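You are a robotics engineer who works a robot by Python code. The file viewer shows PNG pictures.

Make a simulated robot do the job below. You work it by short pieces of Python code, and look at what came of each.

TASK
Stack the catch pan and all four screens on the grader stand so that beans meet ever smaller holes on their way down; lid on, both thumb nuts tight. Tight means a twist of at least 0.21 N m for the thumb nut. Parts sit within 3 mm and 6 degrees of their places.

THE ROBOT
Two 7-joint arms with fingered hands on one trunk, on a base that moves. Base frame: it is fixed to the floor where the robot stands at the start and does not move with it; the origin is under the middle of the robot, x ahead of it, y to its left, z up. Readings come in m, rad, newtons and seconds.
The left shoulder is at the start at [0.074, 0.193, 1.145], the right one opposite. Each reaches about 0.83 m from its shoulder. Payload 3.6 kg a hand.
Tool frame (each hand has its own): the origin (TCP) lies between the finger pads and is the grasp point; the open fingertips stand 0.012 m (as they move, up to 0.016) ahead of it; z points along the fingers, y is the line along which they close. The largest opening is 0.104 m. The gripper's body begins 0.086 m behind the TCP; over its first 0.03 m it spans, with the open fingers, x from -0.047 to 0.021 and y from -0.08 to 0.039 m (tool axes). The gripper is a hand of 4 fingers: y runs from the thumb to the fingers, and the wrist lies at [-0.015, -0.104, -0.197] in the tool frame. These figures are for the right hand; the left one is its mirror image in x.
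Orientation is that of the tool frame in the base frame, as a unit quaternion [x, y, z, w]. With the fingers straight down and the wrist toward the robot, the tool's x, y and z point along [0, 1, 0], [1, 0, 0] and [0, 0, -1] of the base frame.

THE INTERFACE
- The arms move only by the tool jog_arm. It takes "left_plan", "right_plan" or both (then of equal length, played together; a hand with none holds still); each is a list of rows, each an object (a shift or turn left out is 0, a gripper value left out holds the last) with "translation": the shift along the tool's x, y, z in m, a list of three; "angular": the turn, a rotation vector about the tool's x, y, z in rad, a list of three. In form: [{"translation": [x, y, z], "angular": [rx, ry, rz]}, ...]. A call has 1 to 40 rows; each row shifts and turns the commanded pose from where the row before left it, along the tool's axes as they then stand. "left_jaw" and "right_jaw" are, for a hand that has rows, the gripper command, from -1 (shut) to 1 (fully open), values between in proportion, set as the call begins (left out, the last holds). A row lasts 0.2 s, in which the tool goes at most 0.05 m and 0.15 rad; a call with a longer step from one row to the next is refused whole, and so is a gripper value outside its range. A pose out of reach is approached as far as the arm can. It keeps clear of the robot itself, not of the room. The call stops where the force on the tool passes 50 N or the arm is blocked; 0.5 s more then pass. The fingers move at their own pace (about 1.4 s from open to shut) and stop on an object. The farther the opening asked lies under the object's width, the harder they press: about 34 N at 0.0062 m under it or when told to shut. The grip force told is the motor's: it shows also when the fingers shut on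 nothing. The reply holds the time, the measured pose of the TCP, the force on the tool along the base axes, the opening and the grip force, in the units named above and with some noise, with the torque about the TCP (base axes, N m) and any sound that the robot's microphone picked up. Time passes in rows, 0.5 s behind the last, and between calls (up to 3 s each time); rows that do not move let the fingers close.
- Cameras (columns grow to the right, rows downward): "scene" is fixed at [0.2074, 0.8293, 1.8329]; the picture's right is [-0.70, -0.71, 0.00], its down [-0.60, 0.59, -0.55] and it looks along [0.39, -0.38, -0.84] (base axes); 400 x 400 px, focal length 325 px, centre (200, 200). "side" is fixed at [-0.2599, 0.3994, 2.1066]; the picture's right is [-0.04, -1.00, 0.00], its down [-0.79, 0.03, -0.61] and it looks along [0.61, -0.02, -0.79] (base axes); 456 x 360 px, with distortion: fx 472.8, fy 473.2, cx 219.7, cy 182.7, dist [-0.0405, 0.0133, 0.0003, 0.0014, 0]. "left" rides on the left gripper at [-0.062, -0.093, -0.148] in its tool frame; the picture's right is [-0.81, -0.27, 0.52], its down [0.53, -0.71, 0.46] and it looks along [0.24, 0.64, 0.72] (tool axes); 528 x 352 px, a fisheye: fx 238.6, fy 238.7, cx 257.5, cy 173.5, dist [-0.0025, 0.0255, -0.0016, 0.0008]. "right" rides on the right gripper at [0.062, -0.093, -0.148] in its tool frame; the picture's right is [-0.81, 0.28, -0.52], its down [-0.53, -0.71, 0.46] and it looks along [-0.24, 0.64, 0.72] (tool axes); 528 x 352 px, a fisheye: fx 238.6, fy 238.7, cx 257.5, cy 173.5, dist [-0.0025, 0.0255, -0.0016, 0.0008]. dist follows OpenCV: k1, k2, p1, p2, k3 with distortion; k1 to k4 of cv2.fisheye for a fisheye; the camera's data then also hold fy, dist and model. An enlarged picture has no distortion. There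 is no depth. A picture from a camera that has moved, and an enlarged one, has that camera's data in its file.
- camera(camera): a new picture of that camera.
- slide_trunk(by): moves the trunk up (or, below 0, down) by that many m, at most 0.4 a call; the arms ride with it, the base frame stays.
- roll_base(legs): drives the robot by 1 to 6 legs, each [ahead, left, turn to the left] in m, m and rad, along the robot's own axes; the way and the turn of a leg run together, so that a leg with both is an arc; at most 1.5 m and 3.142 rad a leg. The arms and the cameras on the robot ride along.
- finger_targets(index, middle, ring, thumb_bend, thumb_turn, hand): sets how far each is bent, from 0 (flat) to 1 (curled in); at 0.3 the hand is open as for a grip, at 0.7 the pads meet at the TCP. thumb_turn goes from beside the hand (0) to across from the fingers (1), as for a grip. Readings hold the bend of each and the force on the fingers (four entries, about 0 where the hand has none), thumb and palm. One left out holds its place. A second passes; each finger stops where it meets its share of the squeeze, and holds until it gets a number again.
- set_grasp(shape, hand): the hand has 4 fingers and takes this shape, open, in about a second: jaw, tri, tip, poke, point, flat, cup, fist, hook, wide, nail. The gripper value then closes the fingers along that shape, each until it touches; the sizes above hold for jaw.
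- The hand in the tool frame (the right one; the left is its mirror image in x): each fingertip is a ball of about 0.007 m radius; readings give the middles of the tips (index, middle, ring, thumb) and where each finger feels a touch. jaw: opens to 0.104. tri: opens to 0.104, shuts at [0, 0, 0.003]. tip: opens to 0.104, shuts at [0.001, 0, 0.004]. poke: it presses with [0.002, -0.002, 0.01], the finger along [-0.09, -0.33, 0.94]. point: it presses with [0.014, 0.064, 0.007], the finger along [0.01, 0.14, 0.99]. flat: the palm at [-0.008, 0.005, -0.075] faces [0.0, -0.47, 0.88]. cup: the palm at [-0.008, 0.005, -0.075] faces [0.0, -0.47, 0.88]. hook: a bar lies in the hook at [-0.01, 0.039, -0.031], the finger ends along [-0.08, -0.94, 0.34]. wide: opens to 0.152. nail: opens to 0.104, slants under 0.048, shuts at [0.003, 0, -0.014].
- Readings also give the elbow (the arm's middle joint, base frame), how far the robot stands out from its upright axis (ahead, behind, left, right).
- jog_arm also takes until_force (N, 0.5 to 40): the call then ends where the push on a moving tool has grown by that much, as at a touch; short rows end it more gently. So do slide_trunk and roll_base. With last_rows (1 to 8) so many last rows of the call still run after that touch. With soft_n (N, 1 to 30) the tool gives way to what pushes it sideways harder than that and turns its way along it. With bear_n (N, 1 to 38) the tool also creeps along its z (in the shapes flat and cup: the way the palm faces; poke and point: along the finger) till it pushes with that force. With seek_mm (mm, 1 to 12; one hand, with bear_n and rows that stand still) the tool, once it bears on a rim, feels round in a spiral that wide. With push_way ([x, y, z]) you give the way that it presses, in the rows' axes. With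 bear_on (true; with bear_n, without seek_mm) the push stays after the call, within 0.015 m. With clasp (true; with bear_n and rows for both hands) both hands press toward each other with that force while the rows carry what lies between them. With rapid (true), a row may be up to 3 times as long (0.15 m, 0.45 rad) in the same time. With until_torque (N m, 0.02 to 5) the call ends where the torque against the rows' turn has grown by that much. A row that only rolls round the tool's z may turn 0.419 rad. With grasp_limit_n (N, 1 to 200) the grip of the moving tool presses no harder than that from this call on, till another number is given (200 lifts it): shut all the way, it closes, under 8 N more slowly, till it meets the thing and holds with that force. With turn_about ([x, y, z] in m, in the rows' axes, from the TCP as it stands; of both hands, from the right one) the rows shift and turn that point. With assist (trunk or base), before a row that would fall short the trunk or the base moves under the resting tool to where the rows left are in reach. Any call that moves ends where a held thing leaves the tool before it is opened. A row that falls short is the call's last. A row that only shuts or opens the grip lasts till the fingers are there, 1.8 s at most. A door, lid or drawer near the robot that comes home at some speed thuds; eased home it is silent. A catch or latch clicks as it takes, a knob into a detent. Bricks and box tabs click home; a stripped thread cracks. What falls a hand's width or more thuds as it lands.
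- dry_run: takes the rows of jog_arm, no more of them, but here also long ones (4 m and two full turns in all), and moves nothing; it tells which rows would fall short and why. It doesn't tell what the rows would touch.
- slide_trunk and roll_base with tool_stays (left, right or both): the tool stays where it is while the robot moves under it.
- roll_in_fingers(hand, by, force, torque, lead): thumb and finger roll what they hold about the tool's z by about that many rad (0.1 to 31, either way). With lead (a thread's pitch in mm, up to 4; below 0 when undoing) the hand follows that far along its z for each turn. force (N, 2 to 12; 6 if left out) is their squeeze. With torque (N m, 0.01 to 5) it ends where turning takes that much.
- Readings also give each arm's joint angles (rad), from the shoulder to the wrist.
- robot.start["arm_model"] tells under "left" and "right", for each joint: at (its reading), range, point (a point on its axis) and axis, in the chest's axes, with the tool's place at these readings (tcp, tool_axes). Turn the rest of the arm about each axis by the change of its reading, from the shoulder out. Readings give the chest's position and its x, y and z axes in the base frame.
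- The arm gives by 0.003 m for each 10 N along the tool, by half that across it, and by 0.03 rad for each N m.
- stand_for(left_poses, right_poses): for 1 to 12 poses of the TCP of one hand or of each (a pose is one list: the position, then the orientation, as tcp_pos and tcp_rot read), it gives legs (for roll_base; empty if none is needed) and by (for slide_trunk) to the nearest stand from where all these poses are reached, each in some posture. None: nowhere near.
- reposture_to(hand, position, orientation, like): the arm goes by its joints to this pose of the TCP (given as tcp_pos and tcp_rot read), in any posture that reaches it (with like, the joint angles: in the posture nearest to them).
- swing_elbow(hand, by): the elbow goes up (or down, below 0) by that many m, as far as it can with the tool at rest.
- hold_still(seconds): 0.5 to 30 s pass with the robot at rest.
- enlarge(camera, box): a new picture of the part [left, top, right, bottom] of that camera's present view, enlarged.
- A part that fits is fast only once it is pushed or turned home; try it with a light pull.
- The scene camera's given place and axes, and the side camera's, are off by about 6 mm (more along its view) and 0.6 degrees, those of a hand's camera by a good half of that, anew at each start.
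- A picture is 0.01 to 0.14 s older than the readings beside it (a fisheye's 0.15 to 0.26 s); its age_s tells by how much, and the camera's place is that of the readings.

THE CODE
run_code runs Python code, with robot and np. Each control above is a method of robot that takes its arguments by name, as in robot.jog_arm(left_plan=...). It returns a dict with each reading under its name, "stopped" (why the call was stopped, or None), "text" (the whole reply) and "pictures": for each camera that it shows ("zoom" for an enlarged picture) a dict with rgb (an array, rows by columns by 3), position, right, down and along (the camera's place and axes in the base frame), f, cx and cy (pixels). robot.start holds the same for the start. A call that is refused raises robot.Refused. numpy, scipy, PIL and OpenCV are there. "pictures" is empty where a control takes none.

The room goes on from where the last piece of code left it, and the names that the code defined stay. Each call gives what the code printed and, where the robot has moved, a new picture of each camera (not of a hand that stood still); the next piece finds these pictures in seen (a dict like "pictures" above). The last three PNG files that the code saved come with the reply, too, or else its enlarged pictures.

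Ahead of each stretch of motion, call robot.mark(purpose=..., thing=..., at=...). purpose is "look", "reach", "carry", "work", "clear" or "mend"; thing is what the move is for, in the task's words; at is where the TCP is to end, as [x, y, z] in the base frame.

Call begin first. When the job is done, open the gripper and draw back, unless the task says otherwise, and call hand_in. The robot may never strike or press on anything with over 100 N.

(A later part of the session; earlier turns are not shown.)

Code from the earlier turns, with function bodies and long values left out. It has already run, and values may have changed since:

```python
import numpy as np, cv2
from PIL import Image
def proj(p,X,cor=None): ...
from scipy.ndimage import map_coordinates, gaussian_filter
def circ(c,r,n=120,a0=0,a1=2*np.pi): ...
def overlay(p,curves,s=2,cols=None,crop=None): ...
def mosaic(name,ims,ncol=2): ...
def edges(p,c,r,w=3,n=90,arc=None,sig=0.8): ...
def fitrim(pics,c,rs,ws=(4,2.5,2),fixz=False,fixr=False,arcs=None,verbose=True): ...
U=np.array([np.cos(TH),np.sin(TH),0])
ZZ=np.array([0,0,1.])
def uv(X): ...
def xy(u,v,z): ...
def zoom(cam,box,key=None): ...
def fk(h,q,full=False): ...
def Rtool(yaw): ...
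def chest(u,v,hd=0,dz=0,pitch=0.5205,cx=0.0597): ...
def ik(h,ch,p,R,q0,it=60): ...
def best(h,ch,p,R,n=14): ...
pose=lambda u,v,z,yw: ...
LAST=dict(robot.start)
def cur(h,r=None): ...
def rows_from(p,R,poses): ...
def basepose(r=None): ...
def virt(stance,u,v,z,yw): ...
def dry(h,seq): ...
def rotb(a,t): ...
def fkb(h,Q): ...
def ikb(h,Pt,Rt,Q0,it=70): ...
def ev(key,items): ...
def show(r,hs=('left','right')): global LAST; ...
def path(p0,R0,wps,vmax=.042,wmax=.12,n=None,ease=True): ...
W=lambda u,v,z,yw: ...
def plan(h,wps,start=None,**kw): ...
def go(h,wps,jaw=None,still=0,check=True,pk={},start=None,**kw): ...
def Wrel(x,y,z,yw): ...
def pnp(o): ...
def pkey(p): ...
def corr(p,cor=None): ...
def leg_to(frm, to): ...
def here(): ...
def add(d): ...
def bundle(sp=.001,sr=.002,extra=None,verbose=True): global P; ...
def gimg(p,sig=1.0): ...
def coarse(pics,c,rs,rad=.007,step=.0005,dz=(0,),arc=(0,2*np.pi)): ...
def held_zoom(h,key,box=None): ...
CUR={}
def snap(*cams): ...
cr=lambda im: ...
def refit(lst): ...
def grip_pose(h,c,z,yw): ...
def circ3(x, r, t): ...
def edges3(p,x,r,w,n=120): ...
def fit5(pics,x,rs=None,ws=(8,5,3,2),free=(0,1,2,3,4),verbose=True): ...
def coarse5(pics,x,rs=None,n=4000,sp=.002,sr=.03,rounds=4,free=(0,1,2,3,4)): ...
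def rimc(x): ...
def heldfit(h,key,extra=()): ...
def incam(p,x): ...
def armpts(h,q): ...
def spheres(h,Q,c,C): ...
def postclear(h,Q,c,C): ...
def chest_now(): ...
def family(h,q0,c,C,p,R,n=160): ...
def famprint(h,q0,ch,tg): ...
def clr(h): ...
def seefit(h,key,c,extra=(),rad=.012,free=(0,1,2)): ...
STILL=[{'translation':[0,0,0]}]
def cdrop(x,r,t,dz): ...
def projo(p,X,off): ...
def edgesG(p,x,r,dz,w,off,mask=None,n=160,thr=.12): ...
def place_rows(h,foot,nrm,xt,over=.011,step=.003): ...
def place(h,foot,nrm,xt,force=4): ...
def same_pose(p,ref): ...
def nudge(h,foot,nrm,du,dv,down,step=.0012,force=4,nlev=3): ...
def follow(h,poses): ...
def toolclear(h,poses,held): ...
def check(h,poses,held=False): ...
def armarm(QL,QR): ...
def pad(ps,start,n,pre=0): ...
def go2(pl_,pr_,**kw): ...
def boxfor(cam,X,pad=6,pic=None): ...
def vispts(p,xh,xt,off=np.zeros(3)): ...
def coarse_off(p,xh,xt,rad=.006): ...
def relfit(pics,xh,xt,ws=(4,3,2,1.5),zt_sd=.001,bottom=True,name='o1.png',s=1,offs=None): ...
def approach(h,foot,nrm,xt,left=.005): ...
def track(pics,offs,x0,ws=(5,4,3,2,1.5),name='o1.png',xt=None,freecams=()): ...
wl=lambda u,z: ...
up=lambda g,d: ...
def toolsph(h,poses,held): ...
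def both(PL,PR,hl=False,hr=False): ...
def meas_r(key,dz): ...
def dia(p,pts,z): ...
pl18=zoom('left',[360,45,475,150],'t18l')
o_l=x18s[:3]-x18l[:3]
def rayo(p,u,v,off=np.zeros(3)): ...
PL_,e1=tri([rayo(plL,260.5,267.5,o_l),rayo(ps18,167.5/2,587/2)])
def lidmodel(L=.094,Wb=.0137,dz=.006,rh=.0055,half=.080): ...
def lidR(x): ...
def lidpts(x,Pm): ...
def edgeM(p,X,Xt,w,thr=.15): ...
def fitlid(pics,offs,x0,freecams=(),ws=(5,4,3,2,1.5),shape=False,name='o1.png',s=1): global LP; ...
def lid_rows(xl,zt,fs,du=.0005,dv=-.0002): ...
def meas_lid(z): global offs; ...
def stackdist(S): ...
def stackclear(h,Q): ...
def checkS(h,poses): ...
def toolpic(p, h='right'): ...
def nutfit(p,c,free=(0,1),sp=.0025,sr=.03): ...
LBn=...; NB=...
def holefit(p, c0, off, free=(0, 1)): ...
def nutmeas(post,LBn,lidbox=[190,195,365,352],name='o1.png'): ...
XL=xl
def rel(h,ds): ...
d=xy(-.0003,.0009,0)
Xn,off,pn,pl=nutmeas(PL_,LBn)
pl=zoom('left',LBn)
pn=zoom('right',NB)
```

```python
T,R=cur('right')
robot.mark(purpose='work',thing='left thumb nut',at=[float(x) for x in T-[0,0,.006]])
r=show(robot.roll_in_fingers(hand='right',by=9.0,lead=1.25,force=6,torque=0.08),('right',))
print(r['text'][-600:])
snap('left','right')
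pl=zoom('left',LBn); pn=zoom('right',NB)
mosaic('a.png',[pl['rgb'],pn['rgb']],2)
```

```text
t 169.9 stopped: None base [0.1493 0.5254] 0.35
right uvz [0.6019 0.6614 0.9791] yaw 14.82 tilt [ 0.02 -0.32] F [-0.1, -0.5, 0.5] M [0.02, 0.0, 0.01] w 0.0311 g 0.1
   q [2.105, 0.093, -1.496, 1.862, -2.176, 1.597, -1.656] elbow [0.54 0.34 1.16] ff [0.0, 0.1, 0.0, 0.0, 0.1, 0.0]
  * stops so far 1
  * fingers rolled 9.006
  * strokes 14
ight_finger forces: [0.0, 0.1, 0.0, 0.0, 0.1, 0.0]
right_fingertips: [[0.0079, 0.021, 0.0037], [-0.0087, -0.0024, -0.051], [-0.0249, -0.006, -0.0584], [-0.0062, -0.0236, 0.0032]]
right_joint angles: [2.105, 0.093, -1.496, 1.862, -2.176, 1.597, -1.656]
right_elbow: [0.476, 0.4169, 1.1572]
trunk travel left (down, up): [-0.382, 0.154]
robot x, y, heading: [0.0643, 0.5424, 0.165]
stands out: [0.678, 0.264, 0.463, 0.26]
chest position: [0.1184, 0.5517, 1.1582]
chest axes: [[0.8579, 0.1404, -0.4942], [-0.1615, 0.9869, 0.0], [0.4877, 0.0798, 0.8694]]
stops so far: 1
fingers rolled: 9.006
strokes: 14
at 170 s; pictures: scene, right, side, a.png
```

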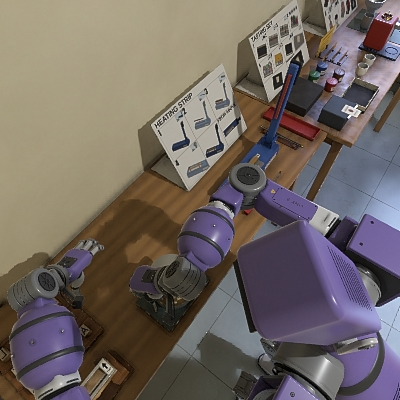

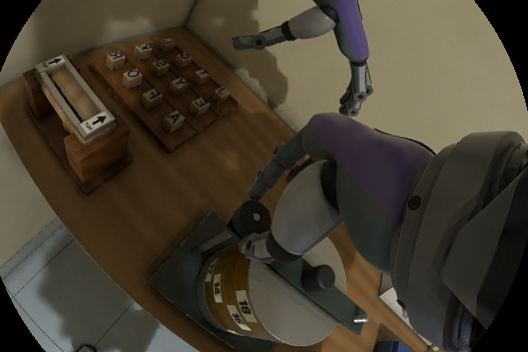

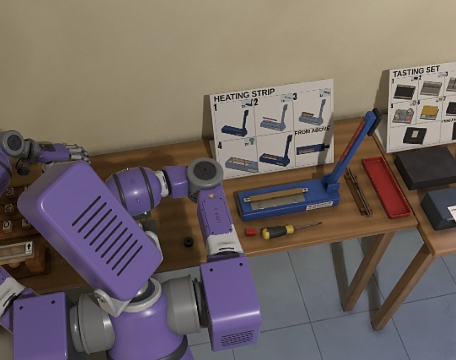

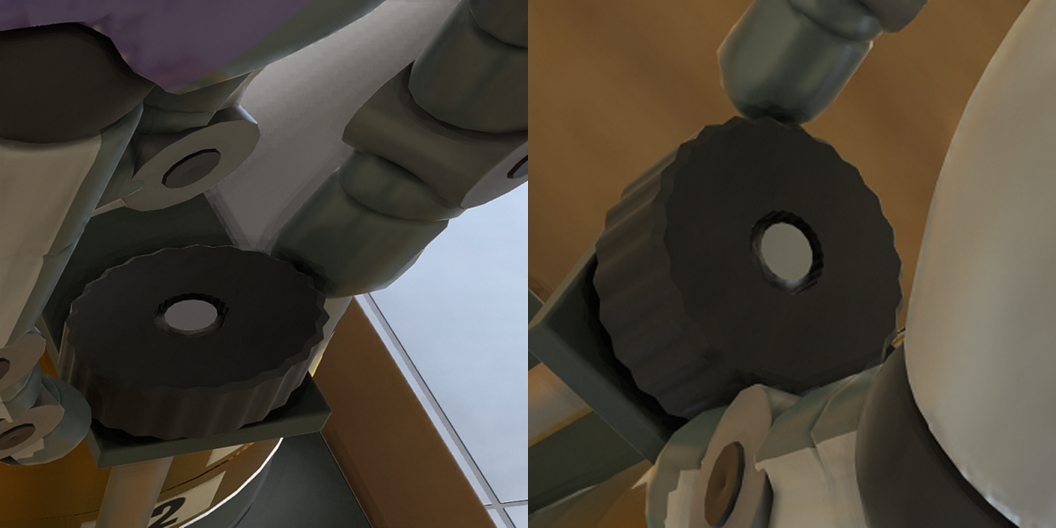

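```python
def nutz(post,LBn,z0,name='o1.png'):
    pl=same_pose(zoom('left',LBn),pl18)
    c=np.array([post[0],post[1],z0])
    g=gimg(pl)
    best=[]
    for dz in np.arange(-.004,.00401,.0001):
      for du in np.arange(-.0015,.00151,.0005):
        X=c+[0,0,dz]+du*U
        P=np.vstack([circ(X,.0146,80)])-o_l
        q=proj(pl,P)-.5
        best.append((map_coordinates(np.minimum(g,.25),[q[:,1],q[:,0]],order=1).mean(),dz,du))
    best.sort(reverse=True); s,dz,du=best[0]; X=c+[0,0,dz]+du*U
    print('nut top z %.4f du %.1f score %.3f'%(X[2],du*1000,s))
    Image.fromarray(overlay(pl,[circ(X,.0146,60)-o_l,circ(X,.0042,30)-o_l,circ(X-[0,0,.012],.0148,60)-o_l,circ(post,.004,30)-o_l],s=2)).save(name)
    return X
Xq=nutz(PL_,LBn,0.9815)
```

```text
nut top z 0.9784 du -0.5 score 0.198
at 170 s; pictures: o1.png
```

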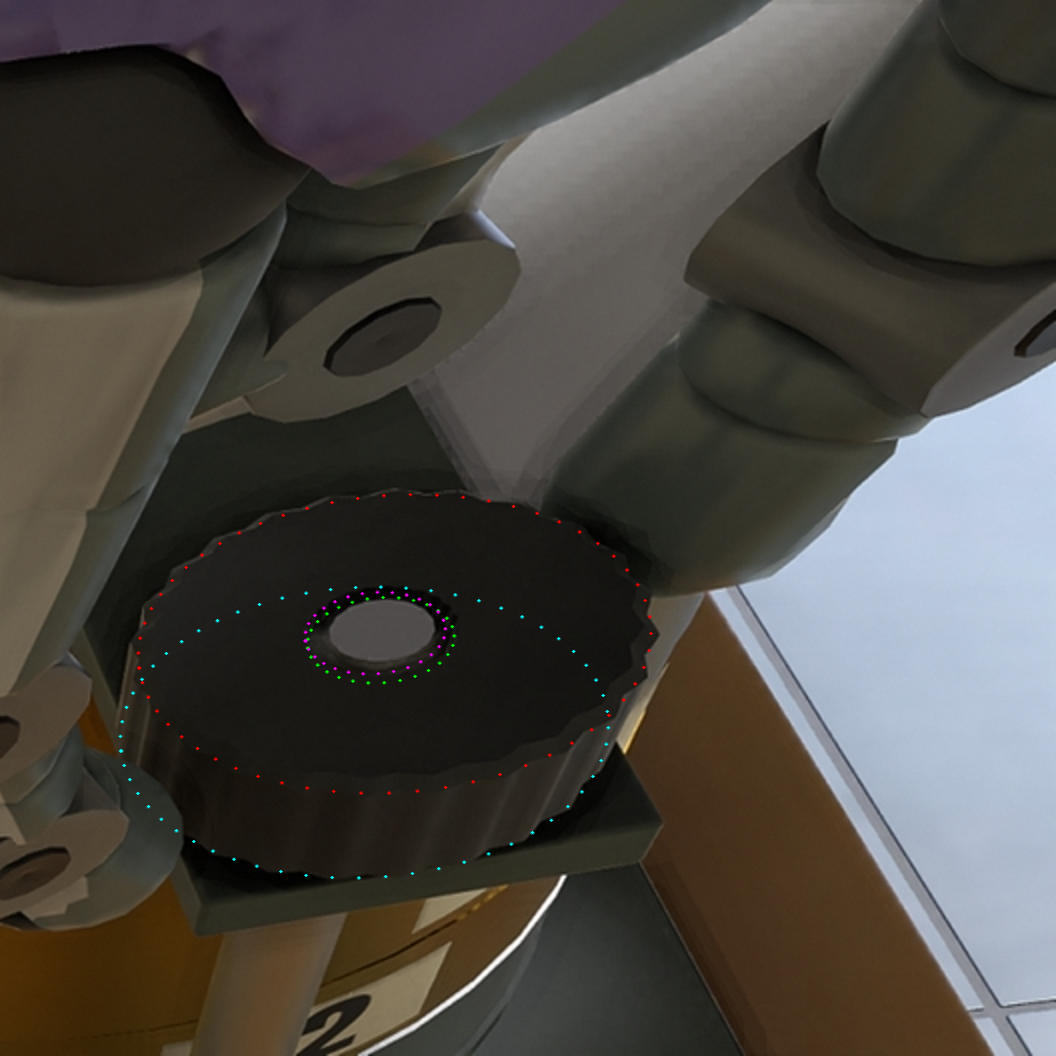

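```python
Xn,off,pn,pl=nutmeas(PL_,LBn)
for dz in (0,-.001):
    print(proj(pl,np.array([Xn+[0,0,dz]])-o_l), proj(pn,np.array([Xn+[0,0,dz]])-off))
```

```text
right cam off [ 1.9  1.  -0.3] 177 0.86
nut top [0.6014 0.6624 0.9803] [np.float64(0.4), np.float64(0.4)] post-nut (mm) [ 0.15  0.2  -0.71] in tool [ 0.0009 -0.0023 -0.0014]
[[188.7485 312.3438]] [[254.8563 250.8106]]
[[187.4741 316.2893]] [[249.615  254.0038]]
at 170 s; pictures: o1.png
```

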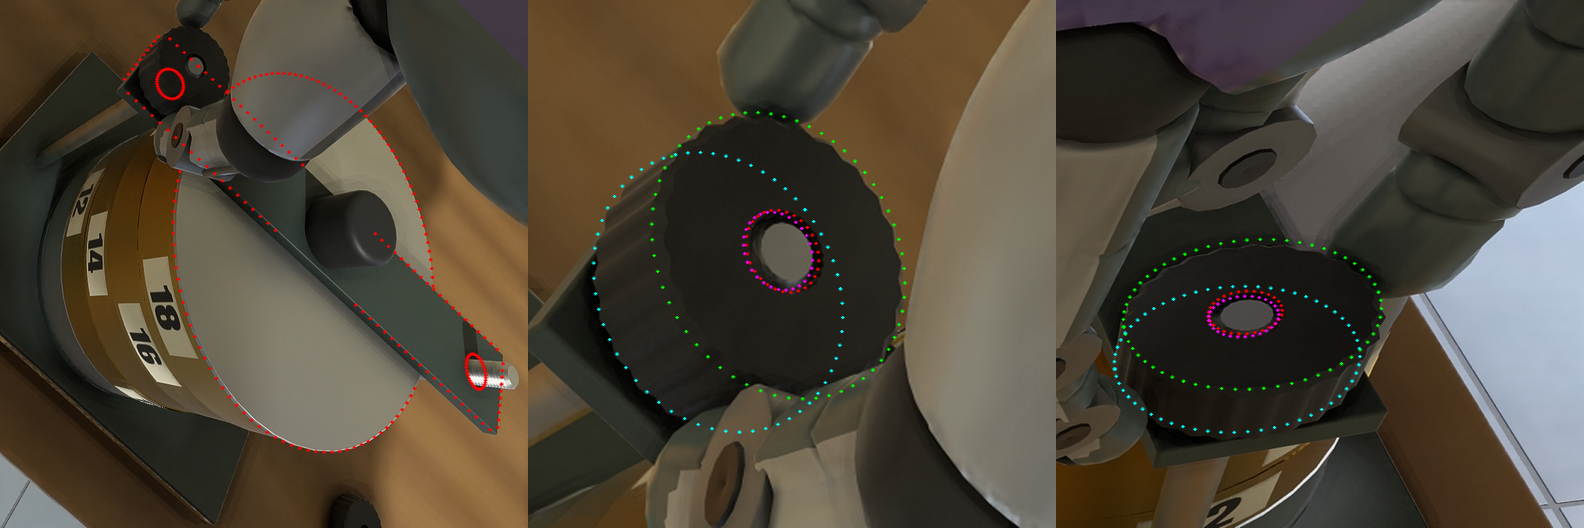

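```python
pl_prev=pl
r=show(robot.roll_in_fingers(hand='right',by=19.0,lead=1.25,force=6,torque=0.08),('right',))
print(r['text'][-400:])
snap('left','right')
Xn,off,pn,pl=nutmeas(PL_,LBn)
mosaic('a.png',[pl_prev['rgb'],pl['rgb'],pn['rgb']],3)
```

```text
t 194.4 stopped: the twist at the wrist rose to the torque asked for base [0.1493 0.5254] 0.35
right uvz [0.6037 0.6624 0.9779] yaw 14.82 tilt [ 0.09 -0.24] F [0.6, -1.1, 0.4] M [0.0, 0.0, 0.0] w 0.0325 g 0.0
   q [2.103, 0.093, -1.499, 1.861, -2.18, 1.593, -1.656] elbow [0.54 0.33 1.15] ff [0.0, 0.1, 0.1, 0.0, 0.0, 0.0]
  * left_mean force [-0.16, 0.15, -0.05]
  * right_mean force [-0.41, -1.36, 0.06]
  * stops so far 1
  * fingers rolled 8.221
  * strokes 11
ow: [0.4778, 0.4154, 1.1548]
trunk travel left (down, up): [-0.382, 0.154]
robot x, y, heading: [0.0643, 0.5424, 0.165]
stands out: [0.678, 0.264, 0.463, 0.26]
chest position: [0.1184, 0.5517, 1.1582]
chest axes: [[0.858, 0.1404, -0.4942], [-0.1615, 0.9869, 0.0], [0.4877, 0.0798, 0.8694]]
stops so far: 1
fingers rolled: 8.221
strokes: 11
stopped: the twist at the wrist rose to the torque asked for
right cam off [ 0.4  0.5 -0.3] 173 0.81
nut top [0.6015 0.6624 0.9785] [np.float64(0.2), np.float64(0.2)] post-nut (mm) [0.03 0.15 1.08] in tool [ 0.0002 -0.0026 -0.0008]
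at 194 s; pictures: scene, side, o1.png, a.png
```

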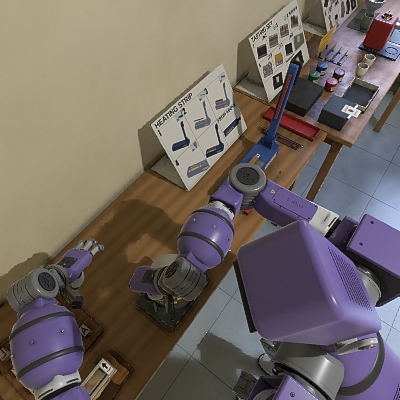

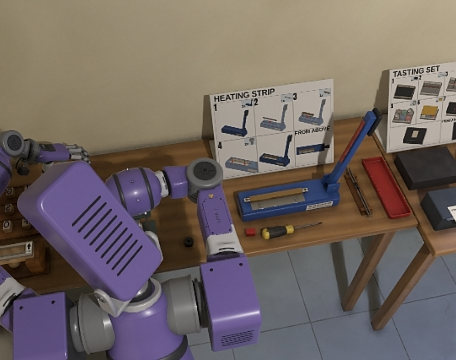

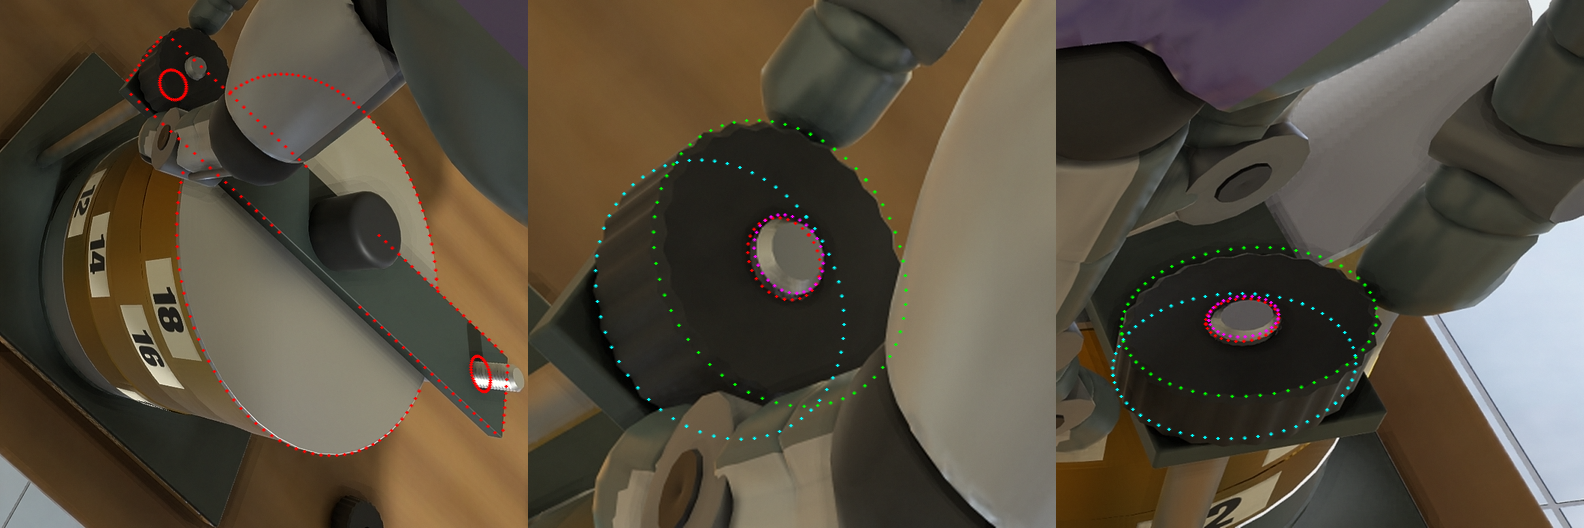

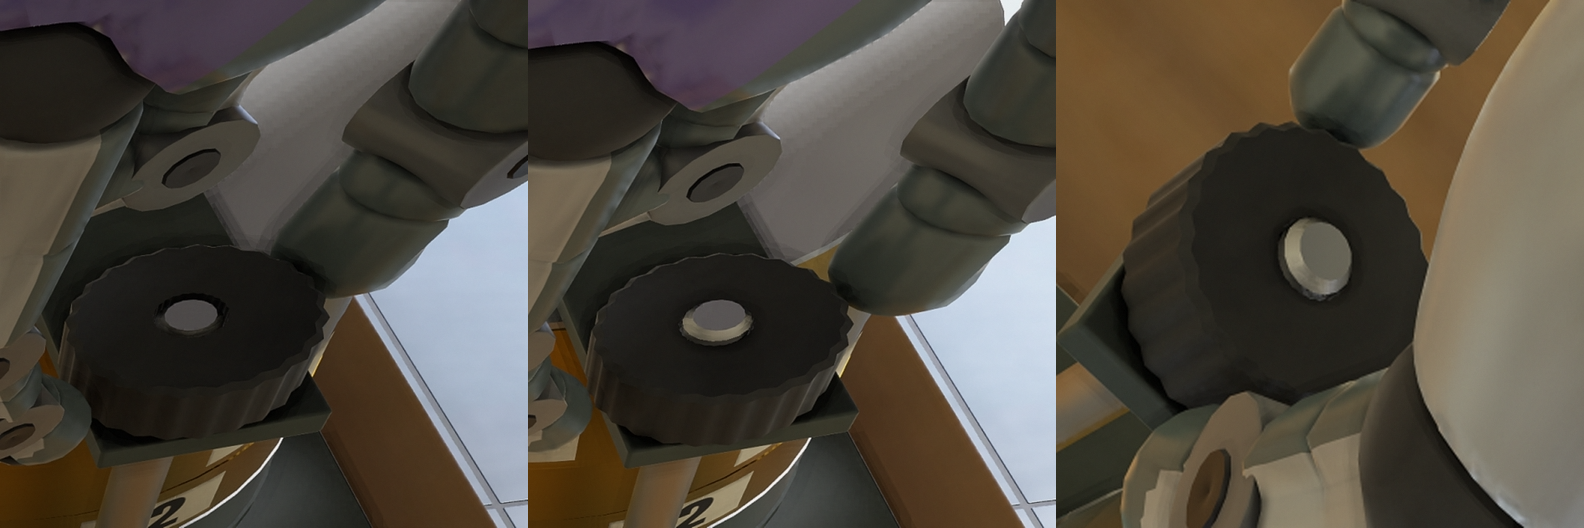

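```python
pl_prev=pl
r=show(robot.roll_in_fingers(hand='right',by=9.0,lead=1.25,force=12,torque=0.32),('right',))
print(r['text'][-400:])
snap('left','right')
Xn,off,pn,pl=nutmeas(PL_,LBn)
mosaic('a.png',[pl_prev['rgb'],pl['rgb'],pn['rgb']],3)
```

```text
t 260.9 stopped: the grip shut on nothing base [0.1493 0.5254] 0.35
right uvz [0.6043 0.679  0.9765] yaw 11.67 tilt [0.21 1.38] F [-2.4, 1.1, 0.7] M [0.0, 0.0, -0.06] w 0.0001 g 12.1
   q [2.299, 0.033, -1.688, 1.812, -2.054, 1.417, -1.477] elbow [0.53 0.35 1.21] ff [0.0, 0.0, 0.0, 0.0, 0.0, 0.1]
  * left_mean force [0.11, 0.11, -0.1]
  * right_mean force [-3.62, 1.73, -0.2]
  * stops so far 1
  * fingers rolled 4.538
  * strokes 7
1.417, -1.477]
right_elbow: [0.4655, 0.4301, 1.2092]
trunk travel left (down, up): [-0.382, 0.154]
robot x, y, heading: [0.0643, 0.5424, 0.165]
stands out: [0.678, 0.264, 0.463, 0.26]
chest position: [0.1182, 0.5518, 1.1583]
chest axes: [[0.8581, 0.1404, -0.494], [-0.1616, 0.9869, -0.0001], [0.4874, 0.0799, 0.8695]]
stops so far: 1
fingers rolled: 4.538
strokes: 7
stopped: the grip shut on nothing
right cam off [ 1.9  0.8 -0.8] 153 0.72
nut top [0.6051 0.6756 0.975 ] [np.float64(2.0), np.float64(2.0)] post-nut (mm) [ -3.57 -13.07   4.51] in tool [-0.0036 -0.0019  0.0005]
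at 261 s; pictures: scene, right, side, o1.png, a.png
```

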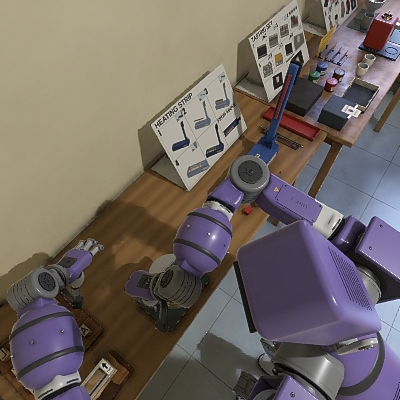

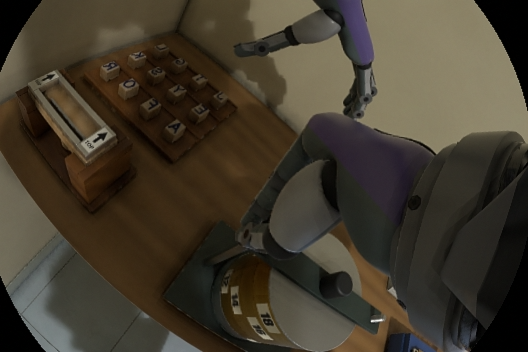

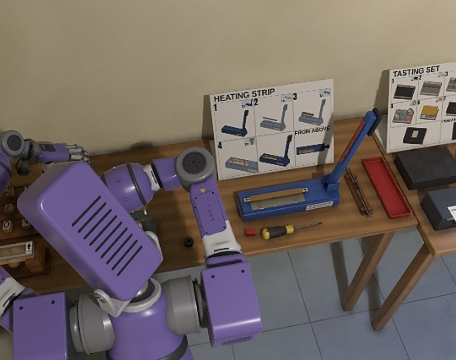

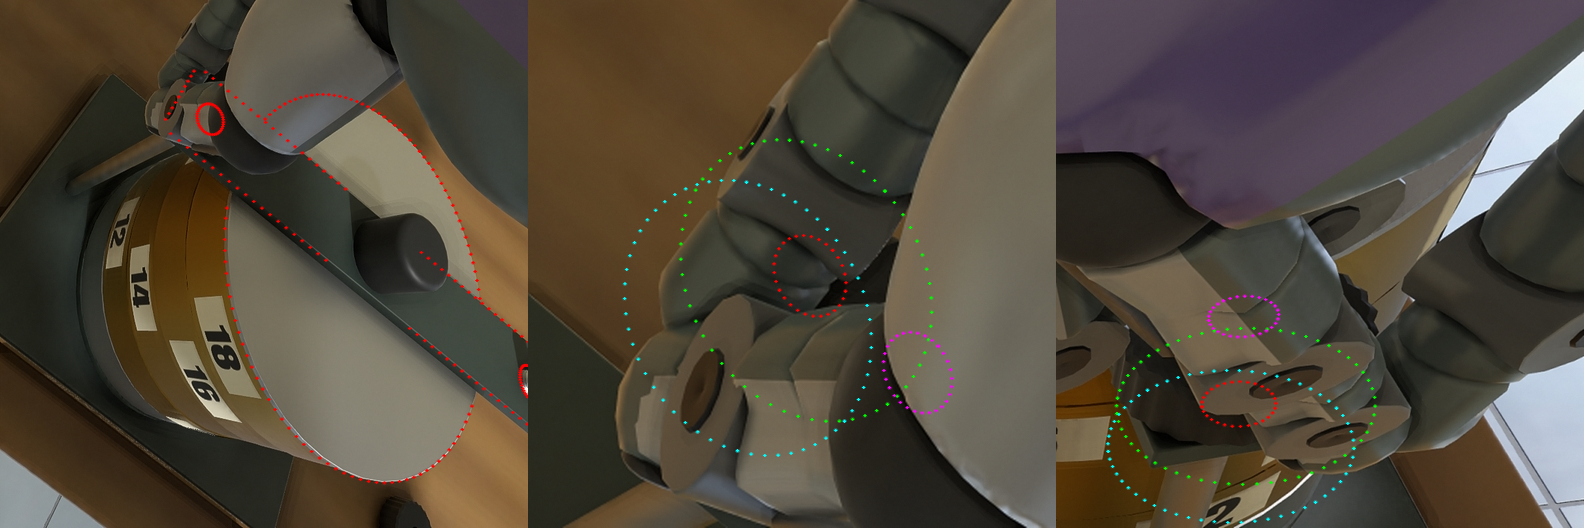

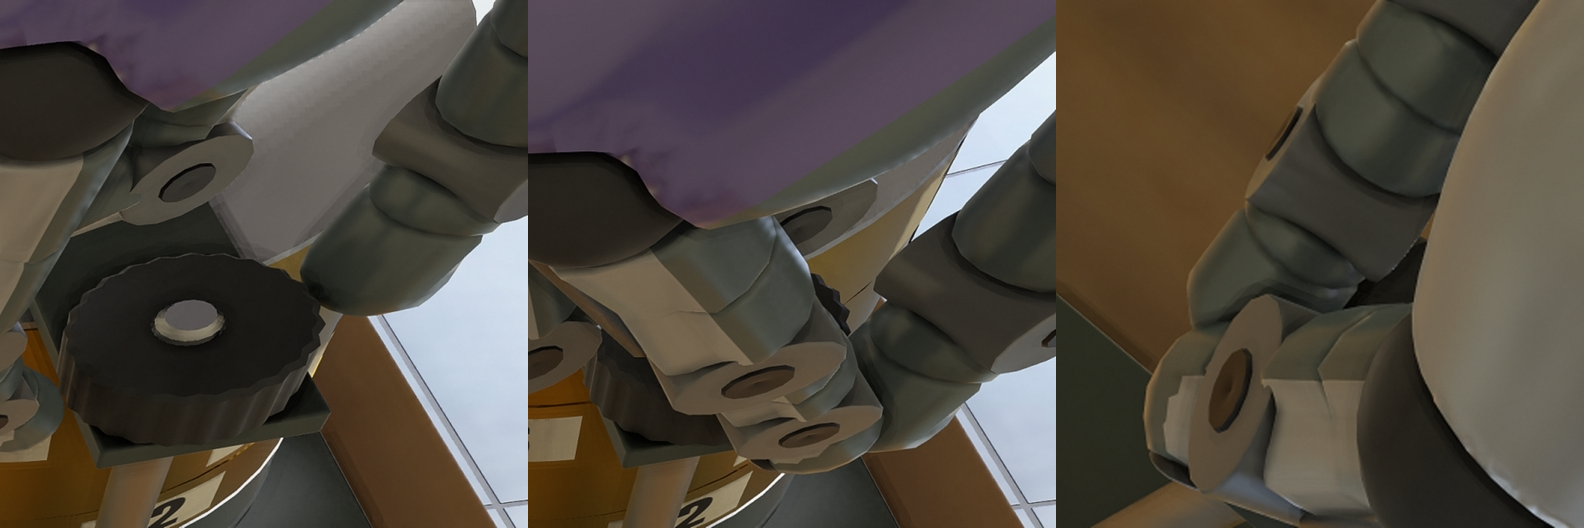

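```python
print(r['text'])
snap('left','right','scene')
pa=zoom('left',[350,40,500,240]); pb=zoom('right',[140,190,380,352])
mosaic('a.png',[pa['rgb'],pb['rgb']],2)
```

```text
time_s: 260.9
left_tcp_pos: [0.6309, 0.8311, 1.0039]
left_tcp_rot: [0.955, 0.296, -0.002, 0.002]
left_contact_force: [-0.2, -1.0, -0.9]
left_mean force: [0.11, 0.11, -0.1]
left_moment: [-0.01, 0.02, 0.02]
left_gripper_width: 0.1444
left_grasp_force: 0.0
left_shape: wide
left_bend: [0.17, 0.18, 0.16, 0.0, 1.0]
left_finger forces: [0.0, 0.0, 0.0, 0.0, 0.0, 0.0]
left_fingertips: [[-0.0062, 0.0792, -0.0103], [0.0115, 0.0798, -0.0104], [0.0284, 0.0801, -0.0141], [0.0004, -0.08, -0.0121]]
left_joint angles: [2.217, 0.813, -1.613, 1.281, 2.065, -1.145, -0.738]
left_elbow: [0.3007, 0.9834, 1.1768]
right_tcp_pos: [0.4893, 0.766, 0.9765]
right_tcp_rot: [0.568, 0.823, 0.01, -0.007]
right_contact_force: [-2.4, 1.1, 0.7]
right_mean force: [-3.62, 1.73, -0.2]
right_moment: [0.0, 0.0, -0.06]
right_gripper_width: 0.0001
right_grasp_force: 12.1
right_shape: tip
right_bend: [0.74, 1.0, 1.0, 0.61, 1.0]
right_finger forces: [0.0, 0.0, 0.0, 0.0, 0.0, 0.1]
right_fingertips: [[0.0045, -0.0084, 0.0001], [-0.0098, -0.0023, -0.0581], [-0.0252, -0.0055, -0.0651], [0.002, -0.0176, 0.0024]]
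right_joint angles: [2.299, 0.033, -1.688, 1.812, -2.054, 1.417, -1.477]
right_elbow: [0.4655, 0.4301, 1.2092]
trunk travel left (down, up): [-0.382, 0.154]
robot x, y, heading: [0.0643, 0.5424, 0.165]
stands out: [0.678, 0.264, 0.463, 0.26]
chest position: [0.1182, 0.5518, 1.1583]
chest axes: [[0.8581, 0.1404, -0.494], [-0.1616, 0.9869, -0.0001], [0.4874, 0.0799, 0.8695]]
stops so far: 1
fingers rolled: 4.538
strokes: 7
stopped: the grip shut on nothing
at 261 s; pictures: a.png
```

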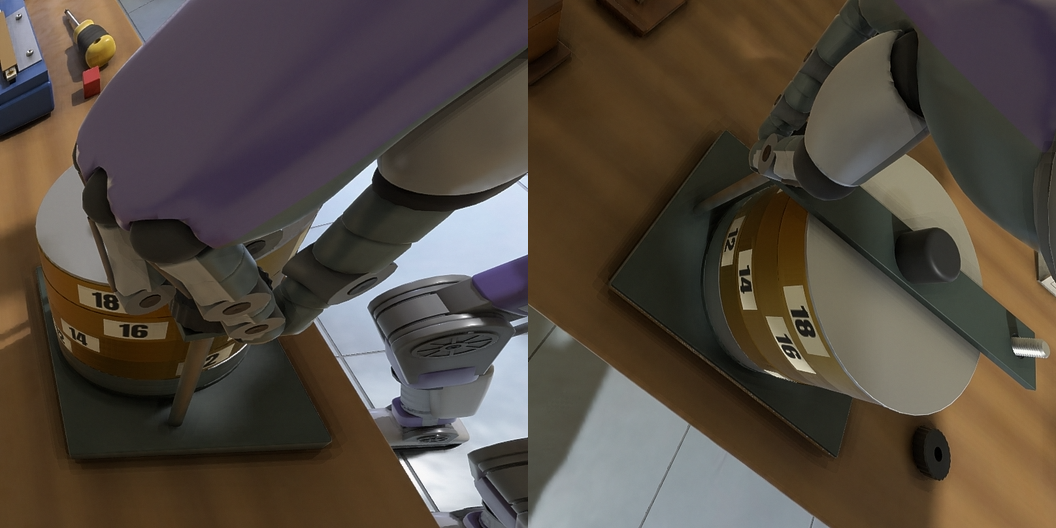

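```python
print(robot.dry_run(right_plan=[{'translation':[0,0,0]}])['text']); print(STILL)
robot.mark(purpose='mend',thing='left thumb nut',at=[float(x) for x in xy(0.6035,0.6628,0.9762)])
r=show(robot.jog_arm(right_plan=[{'translation':[0,0,0]}]*3,right_jaw=-0.08),('right',))
print(r['right_fingertips'],r.get('right_mean force'))
snap('left','right')
pl=same_pose(zoom('left',LBn),pl18); pn=zoom('right',[225,185,310,270])
mosaic('a.png',[pl_prev['rgb'],pl['rgb'],pn['rgb']],3)
```

```text
every row is in reach
right fingertips at the last pose, as now bent (base frame): [[0.481, 0.766, 0.976], [0.492, 0.755, 1.033], [0.495, 0.739, 1.041], [0.473, 0.761, 0.973]]
[{'translation': [0, 0, 0]}]
t 262.4 stopped: None base [0.1493 0.5254] 0.35
right uvz [0.6069 0.6794 0.9754] yaw 11.76 tilt [0.37 1.39] F [0.5, -0.7, 0.1] M [0.02, 0.0, -0.03] w 0.0477 g 0.1
   q [2.3, 0.035, -1.688, 1.81, -2.053, 1.417, -1.48] elbow [0.53 0.35 1.21] ff [0.0, 0.0, 0.0, 0.1, 0.0, 0.0]
  * left_mean force [0.13, 0.14, 0.14]
  * right_mean force [-0.84, -0.01, -0.13]
  * right joints allow a turn about the tool's z of [1.222, -1.047]
  * stops so far 1
[[0.0, 0.0312, 0.0044], [-0.0088, -0.0043, -0.047], [-0.0254, -0.0068, -0.055], [0.0002, -0.0321, 0.002]] [-0.84, -0.01, -0.13]
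at 262 s; pictures: scene, right, side, a.png
```

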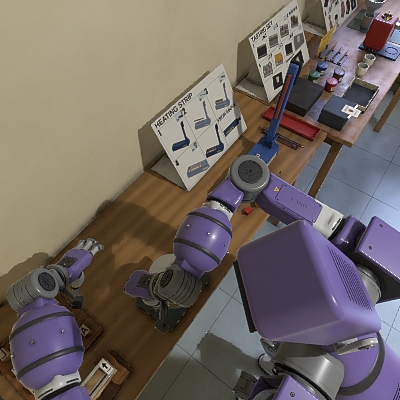

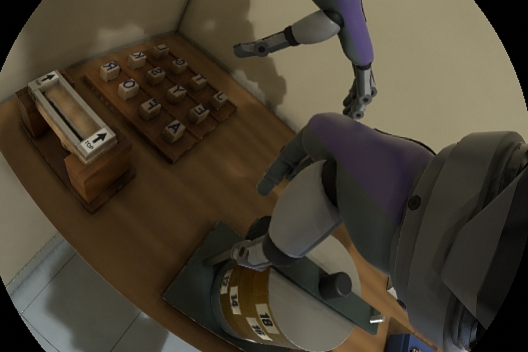

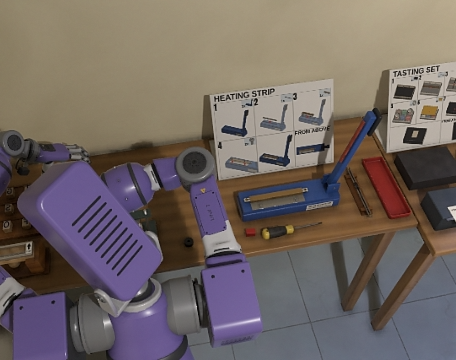

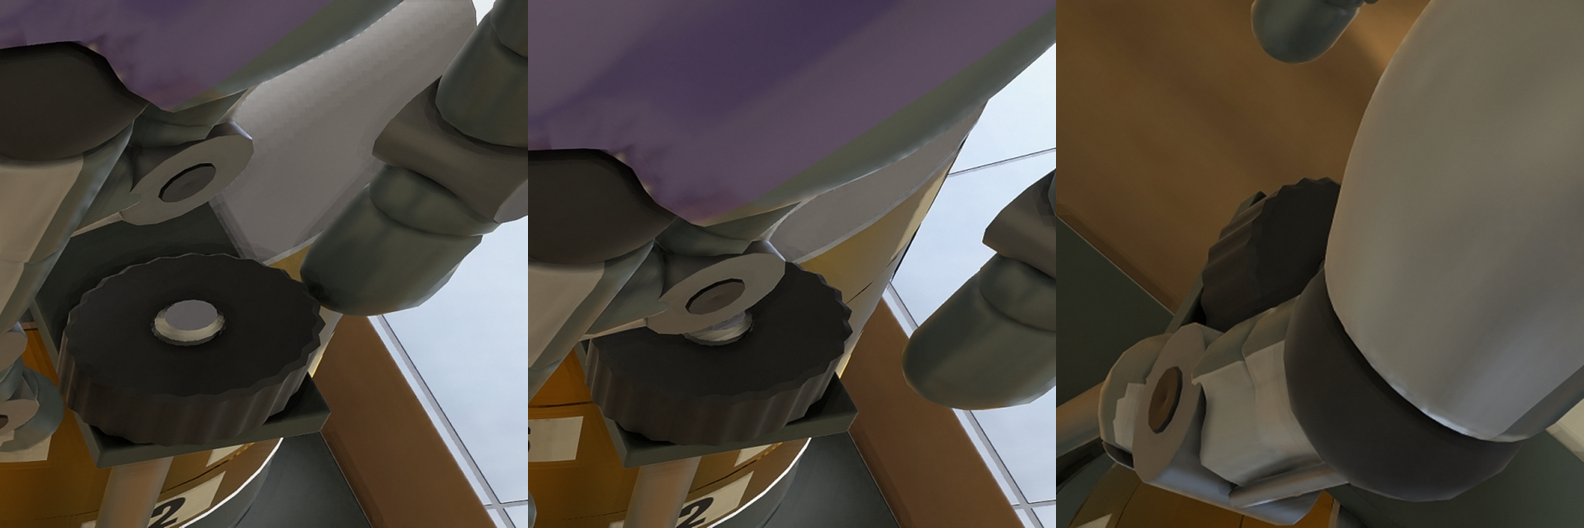

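```python
r=show(robot.set_grasp(shape='tri',hand='right'),('right',))
print(r['right_fingertips'])
T,R=cur('right')
Rt=Rtool(15.0); Tt=np.array([PL_[0],PL_[1],0.9762])-Rt@np.array([-0.0005,-0.0015,0])
print(uv(Tt))
rows=rows_from(T,R,path(T,R,[(Tt,Rt)],n=4))+STILL*2
print(robot.dry_run(right_plan=rows)['text'])
```

```text
t 263.4 stopped: None base [0.1493 0.5254] 0.35
right uvz [0.6068 0.6795 0.9754] yaw 11.76 tilt [0.37 1.39] F [0.5, 0.4, 0.2] M [0.0, -0.03, -0.03] w 0.0958 g 0.0
   q [2.299, 0.035, -1.688, 1.81, -2.053, 1.417, -1.48] elbow [0.53 0.35 1.21] ff [0.0, 0.0, 0.0, 0.0, 0.0, 0.0]
  * stops so far 1
[[0.0094, 0.0576, 0.0028], [-0.0081, 0.0552, 0.0042], [-0.0254, -0.0068, -0.055], [0.0002, -0.0591, 0.0014]]
[0.6029 0.6634 0.9762]
every row is in reach
right fingertips at the last pose, as now bent (base frame): [[0.538, 0.781, 0.972], [0.547, 0.765, 0.973], [0.493, 0.724, 1.031], [0.436, 0.725, 0.975]]
at 264 s; pictures: scene, right, side
```

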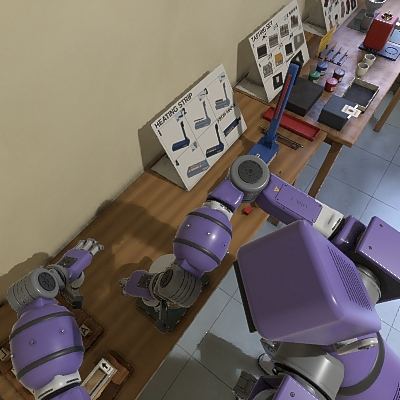

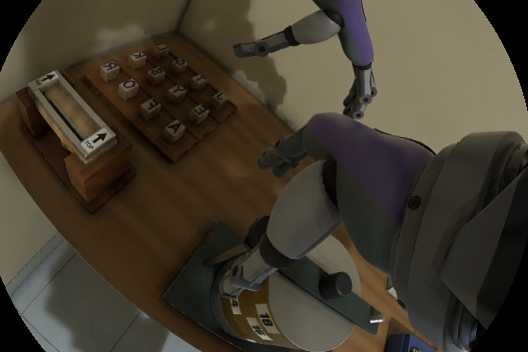

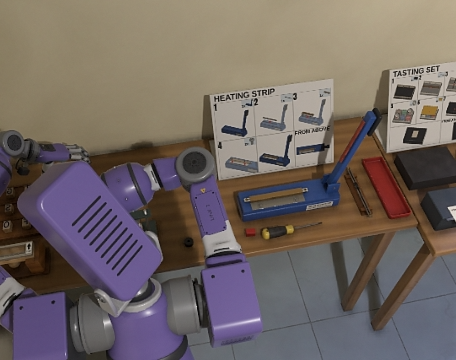

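```python
T,R=cur('right')
Rt=Rtool(20.0); Tt=np.array([PL_[0],PL_[1],0.9760])-Rt@np.array([0.0005,-0.001,0])
robot.mark(purpose='mend',thing='left thumb nut',at=[float(x) for x in Tt])
rows=rows_from(T,R,path(T,R,[(Tt,Rt)],n=4))+STILL*1
r=show(robot.jog_arm(right_plan=rows,right_jaw=-0.1),('right',))
T,R=cur('right'); print(r['right_fingertips'],'nut in tool',R.T@(np.array([PL_[0],PL_[1],.978])-T))
snap('left','right')
pl=same_pose(zoom('left',LBn),pl18); pn=zoom('right',[215,175,300,260])
mosaic('a.png',[pl['rgb'],pn['rgb']],2)
```

```text
t 265.7 stopped: None base [0.1493 0.5254] 0.35
right uvz [0.6024 0.6616 0.9766] yaw 19.72 tilt [-0.12 -0.5 ] F [0.0, 0.9, 0.2] M [0.0, -0.03, -0.02] w 0.0478 g 0.1
   q [2.304, 0.113, -1.689, 1.878, -2.042, 1.349, -1.621] elbow [0.53 0.33 1.21] ff [0.0, 0.0, 0.0, 0.0, 0.0, 0.0]
  * right joints allow a turn about the tool's z of [1.396, -0.873]
  * stops so far 1
[[0.0089, 0.0307, 0.0037], [-0.0096, 0.0321, 0.004], [-0.0251, -0.007, -0.0563], [-0.0002, -0.0311, 0.003]] nut in tool [ 0.0012 -0.0005 -0.0014]
at 266 s; pictures: scene, right, side, a.png
```

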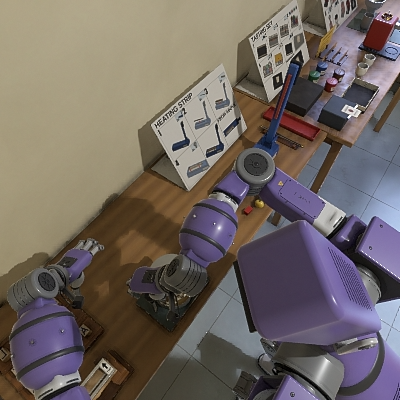

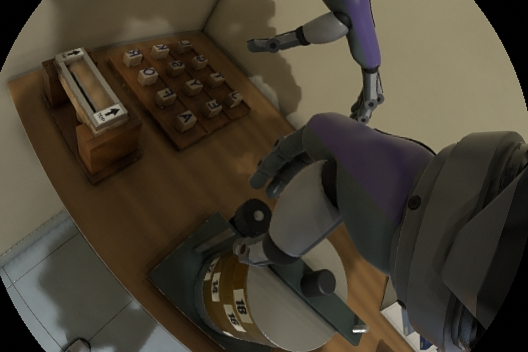

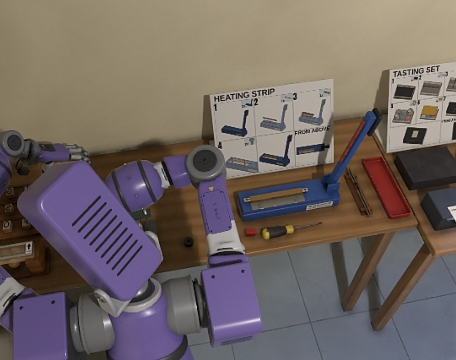

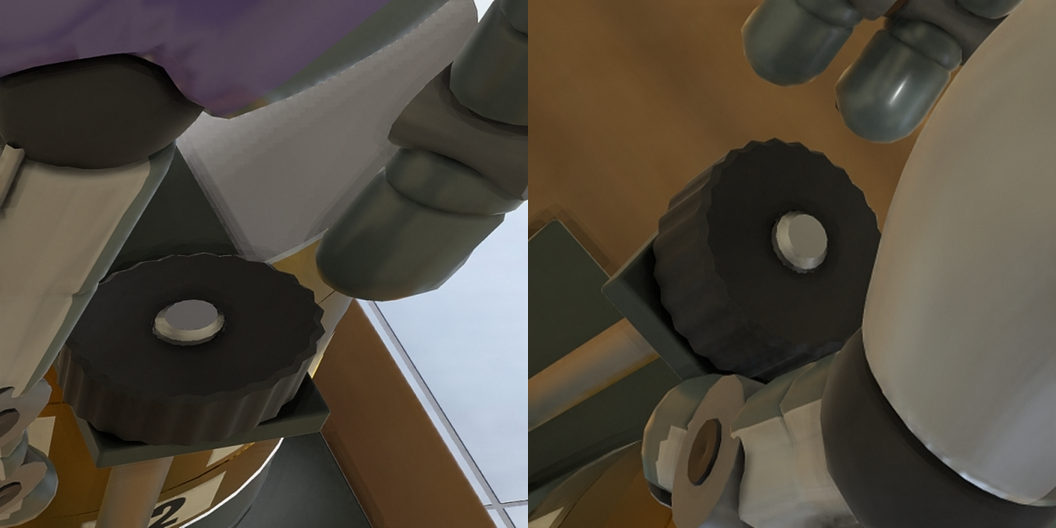

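```python
T,R=cur('right')
robot.mark(purpose='work',thing='left thumb nut',at=[float(x) for x in T])
r=show(robot.jog_arm(right_plan=STILL*2,right_jaw=-1,grasp_limit_n=30),('right',))
print(r['right_fingertips'],r.get('right_touch'),r['right_bend'])
def msample(n=12):
    Ms=[];Fs=[]
    for i in range(n):
        q=robot.enlarge(camera='side',box=[0,0,20,20])
        if 'right_moment' not in q: print('no readings'); return None
        Ms.append(q['right_moment']); Fs.append(q['right_contact_force'])
    return np.mean(Ms,0),np.std(Ms,0),np.mean(Fs,0)
print(msample(3))
snap('left','right')
pl0=same_pose(zoom('left',LBn),pl18); pn0=zoom('right',[215,175,300,260])
mosaic('a.png',[pl0['rgb'],pn0['rgb']],2)
```

```text
t 267.8 stopped: None base [0.1493 0.5254] 0.35
right uvz [0.6005 0.6611 0.9761] yaw 19.82 tilt [-0.12 -0.5 ] F [-2.8, -2.5, -0.3] M [-0.01, 0.0, 0.0] w 0.0189 g 29.3
   q [2.304, 0.113, -1.689, 1.88, -2.04, 1.349, -1.621] elbow [0.53 0.33 1.21] ff [11.3, 12.9, 0.1, 0.1, 27.9, 0.0]
  * left_mean force [-0.14, 0.06, 0.11]
  * right_mean force [-0.65, -0.38, -0.14]
  * right_touch [[0.0067, 0.0132, 0.0034], [-0.0067, 0.013, 0.0032], None, [0.0, -0.0147, 0.0028]]
  * right joints allow a turn about the tool's z of [1.396, -0.873]
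  * stops so far 1
[[0.01, 0.0163, 0.004], [-0.0082, 0.017, 0.0033], [-0.025, -0.0059, -0.0636], [-0.0012, -0.0195, 0.0025]] [[0.0067, 0.0132, 0.0034], [-0.0067, 0.013, 0.0032], None, [0.0, -0.0147, 0.0028]] [0.63, 0.63, 1.0, 0.62, 1.0]
no readings
None
at 268 s; pictures: scene, right, side, a.png
```

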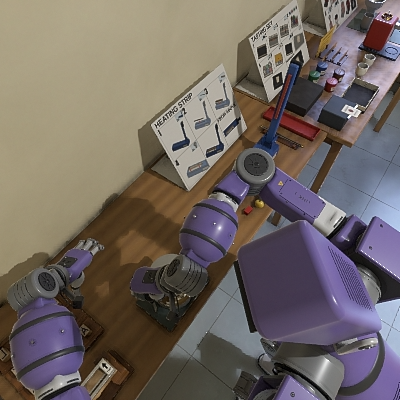

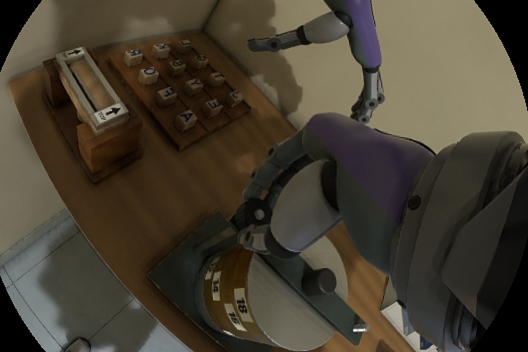

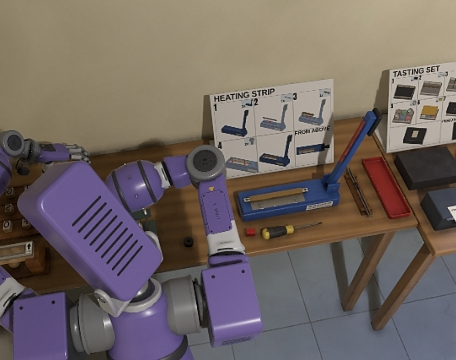

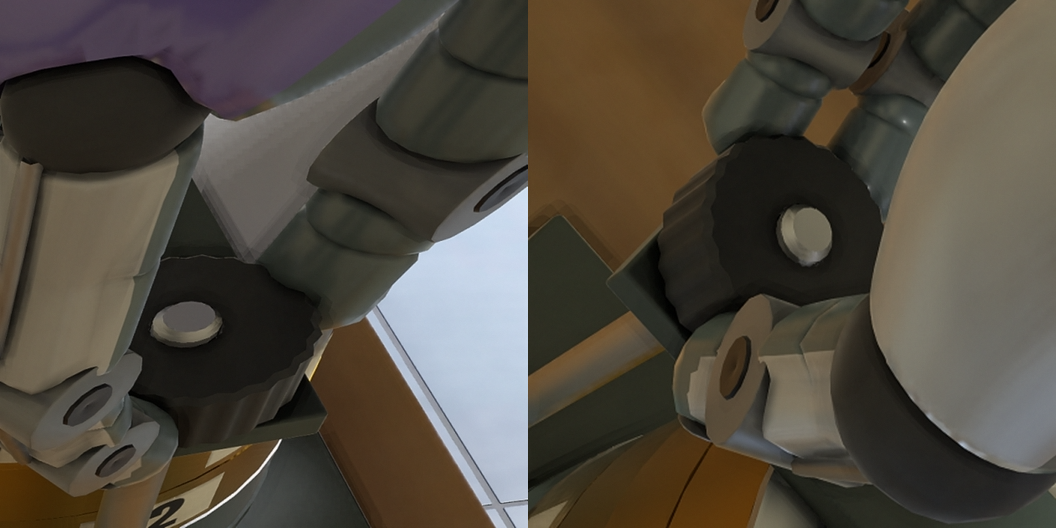

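```python
rows=[{'translation':[0,0,0],'angular':[0,0,0.025]}]*26
print(robot.dry_run(right_plan=rows)['text'])
r=show(robot.jog_arm(right_plan=rows,until_torque=0.28),('right',))
print(r['right_fingertips'],r['right_bend'])
snap('left','right')
pl1=same_pose(zoom('left',LBn),pl18); pn1=zoom('right',[215,175,300,260])
mosaic('a.png',[pl0['rgb'],pl1['rgb'],pn1['rgb']],3)
```

```text
every row is in reach
right fingertips at the last pose, as now bent (base frame): [[0.507, 0.756, 0.972], [0.505, 0.737, 0.973], [0.48, 0.725, 1.039], [0.47, 0.75, 0.973]]
t 272.6 stopped: stopped in row 15 (right hand): the torque grew by the amount asked; the commanded pose is now the measured one base [0.1494 0.5253] 0.35
right uvz [0.6009 0.6614 0.9759] yaw 0.55 tilt [-0.26 -0.22] F [-0.3, -2.0, 0.1] M [-0.01, 0.0, 0.16] w 0.0184 g 29.7
   q [2.313, 0.003, -1.689, 1.805, -2.004, 1.557, -1.319] elbow [0.53 0.36 1.22] ff [18.4, 19.4, 0.1, 0.0, 28.5, 0.0]
  * right_touch [[0.0088, 0.0115, 0.0027], [-0.006, 0.0128, 0.0048], None, [0.0006, -0.0142, 0.0033]]
  * right joints allow a turn about the tool's z of [1.047, -1.222]
  * stops so far 1
  * stopped in row 15 (right hand) the torque grew by the amount asked; the commanded pose is now the measured one
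[[0.0103, 0.0145, 0.0025], [-0.0081, 0.0169, 0.0028], [-0.025, -0.0036, -0.0651], [0.0012, -0.0182, 0.0025]] [0.64, 0.63, 1.0, 0.61, 1.0]
at 273 s; pictures: scene, right, side, a.png
```

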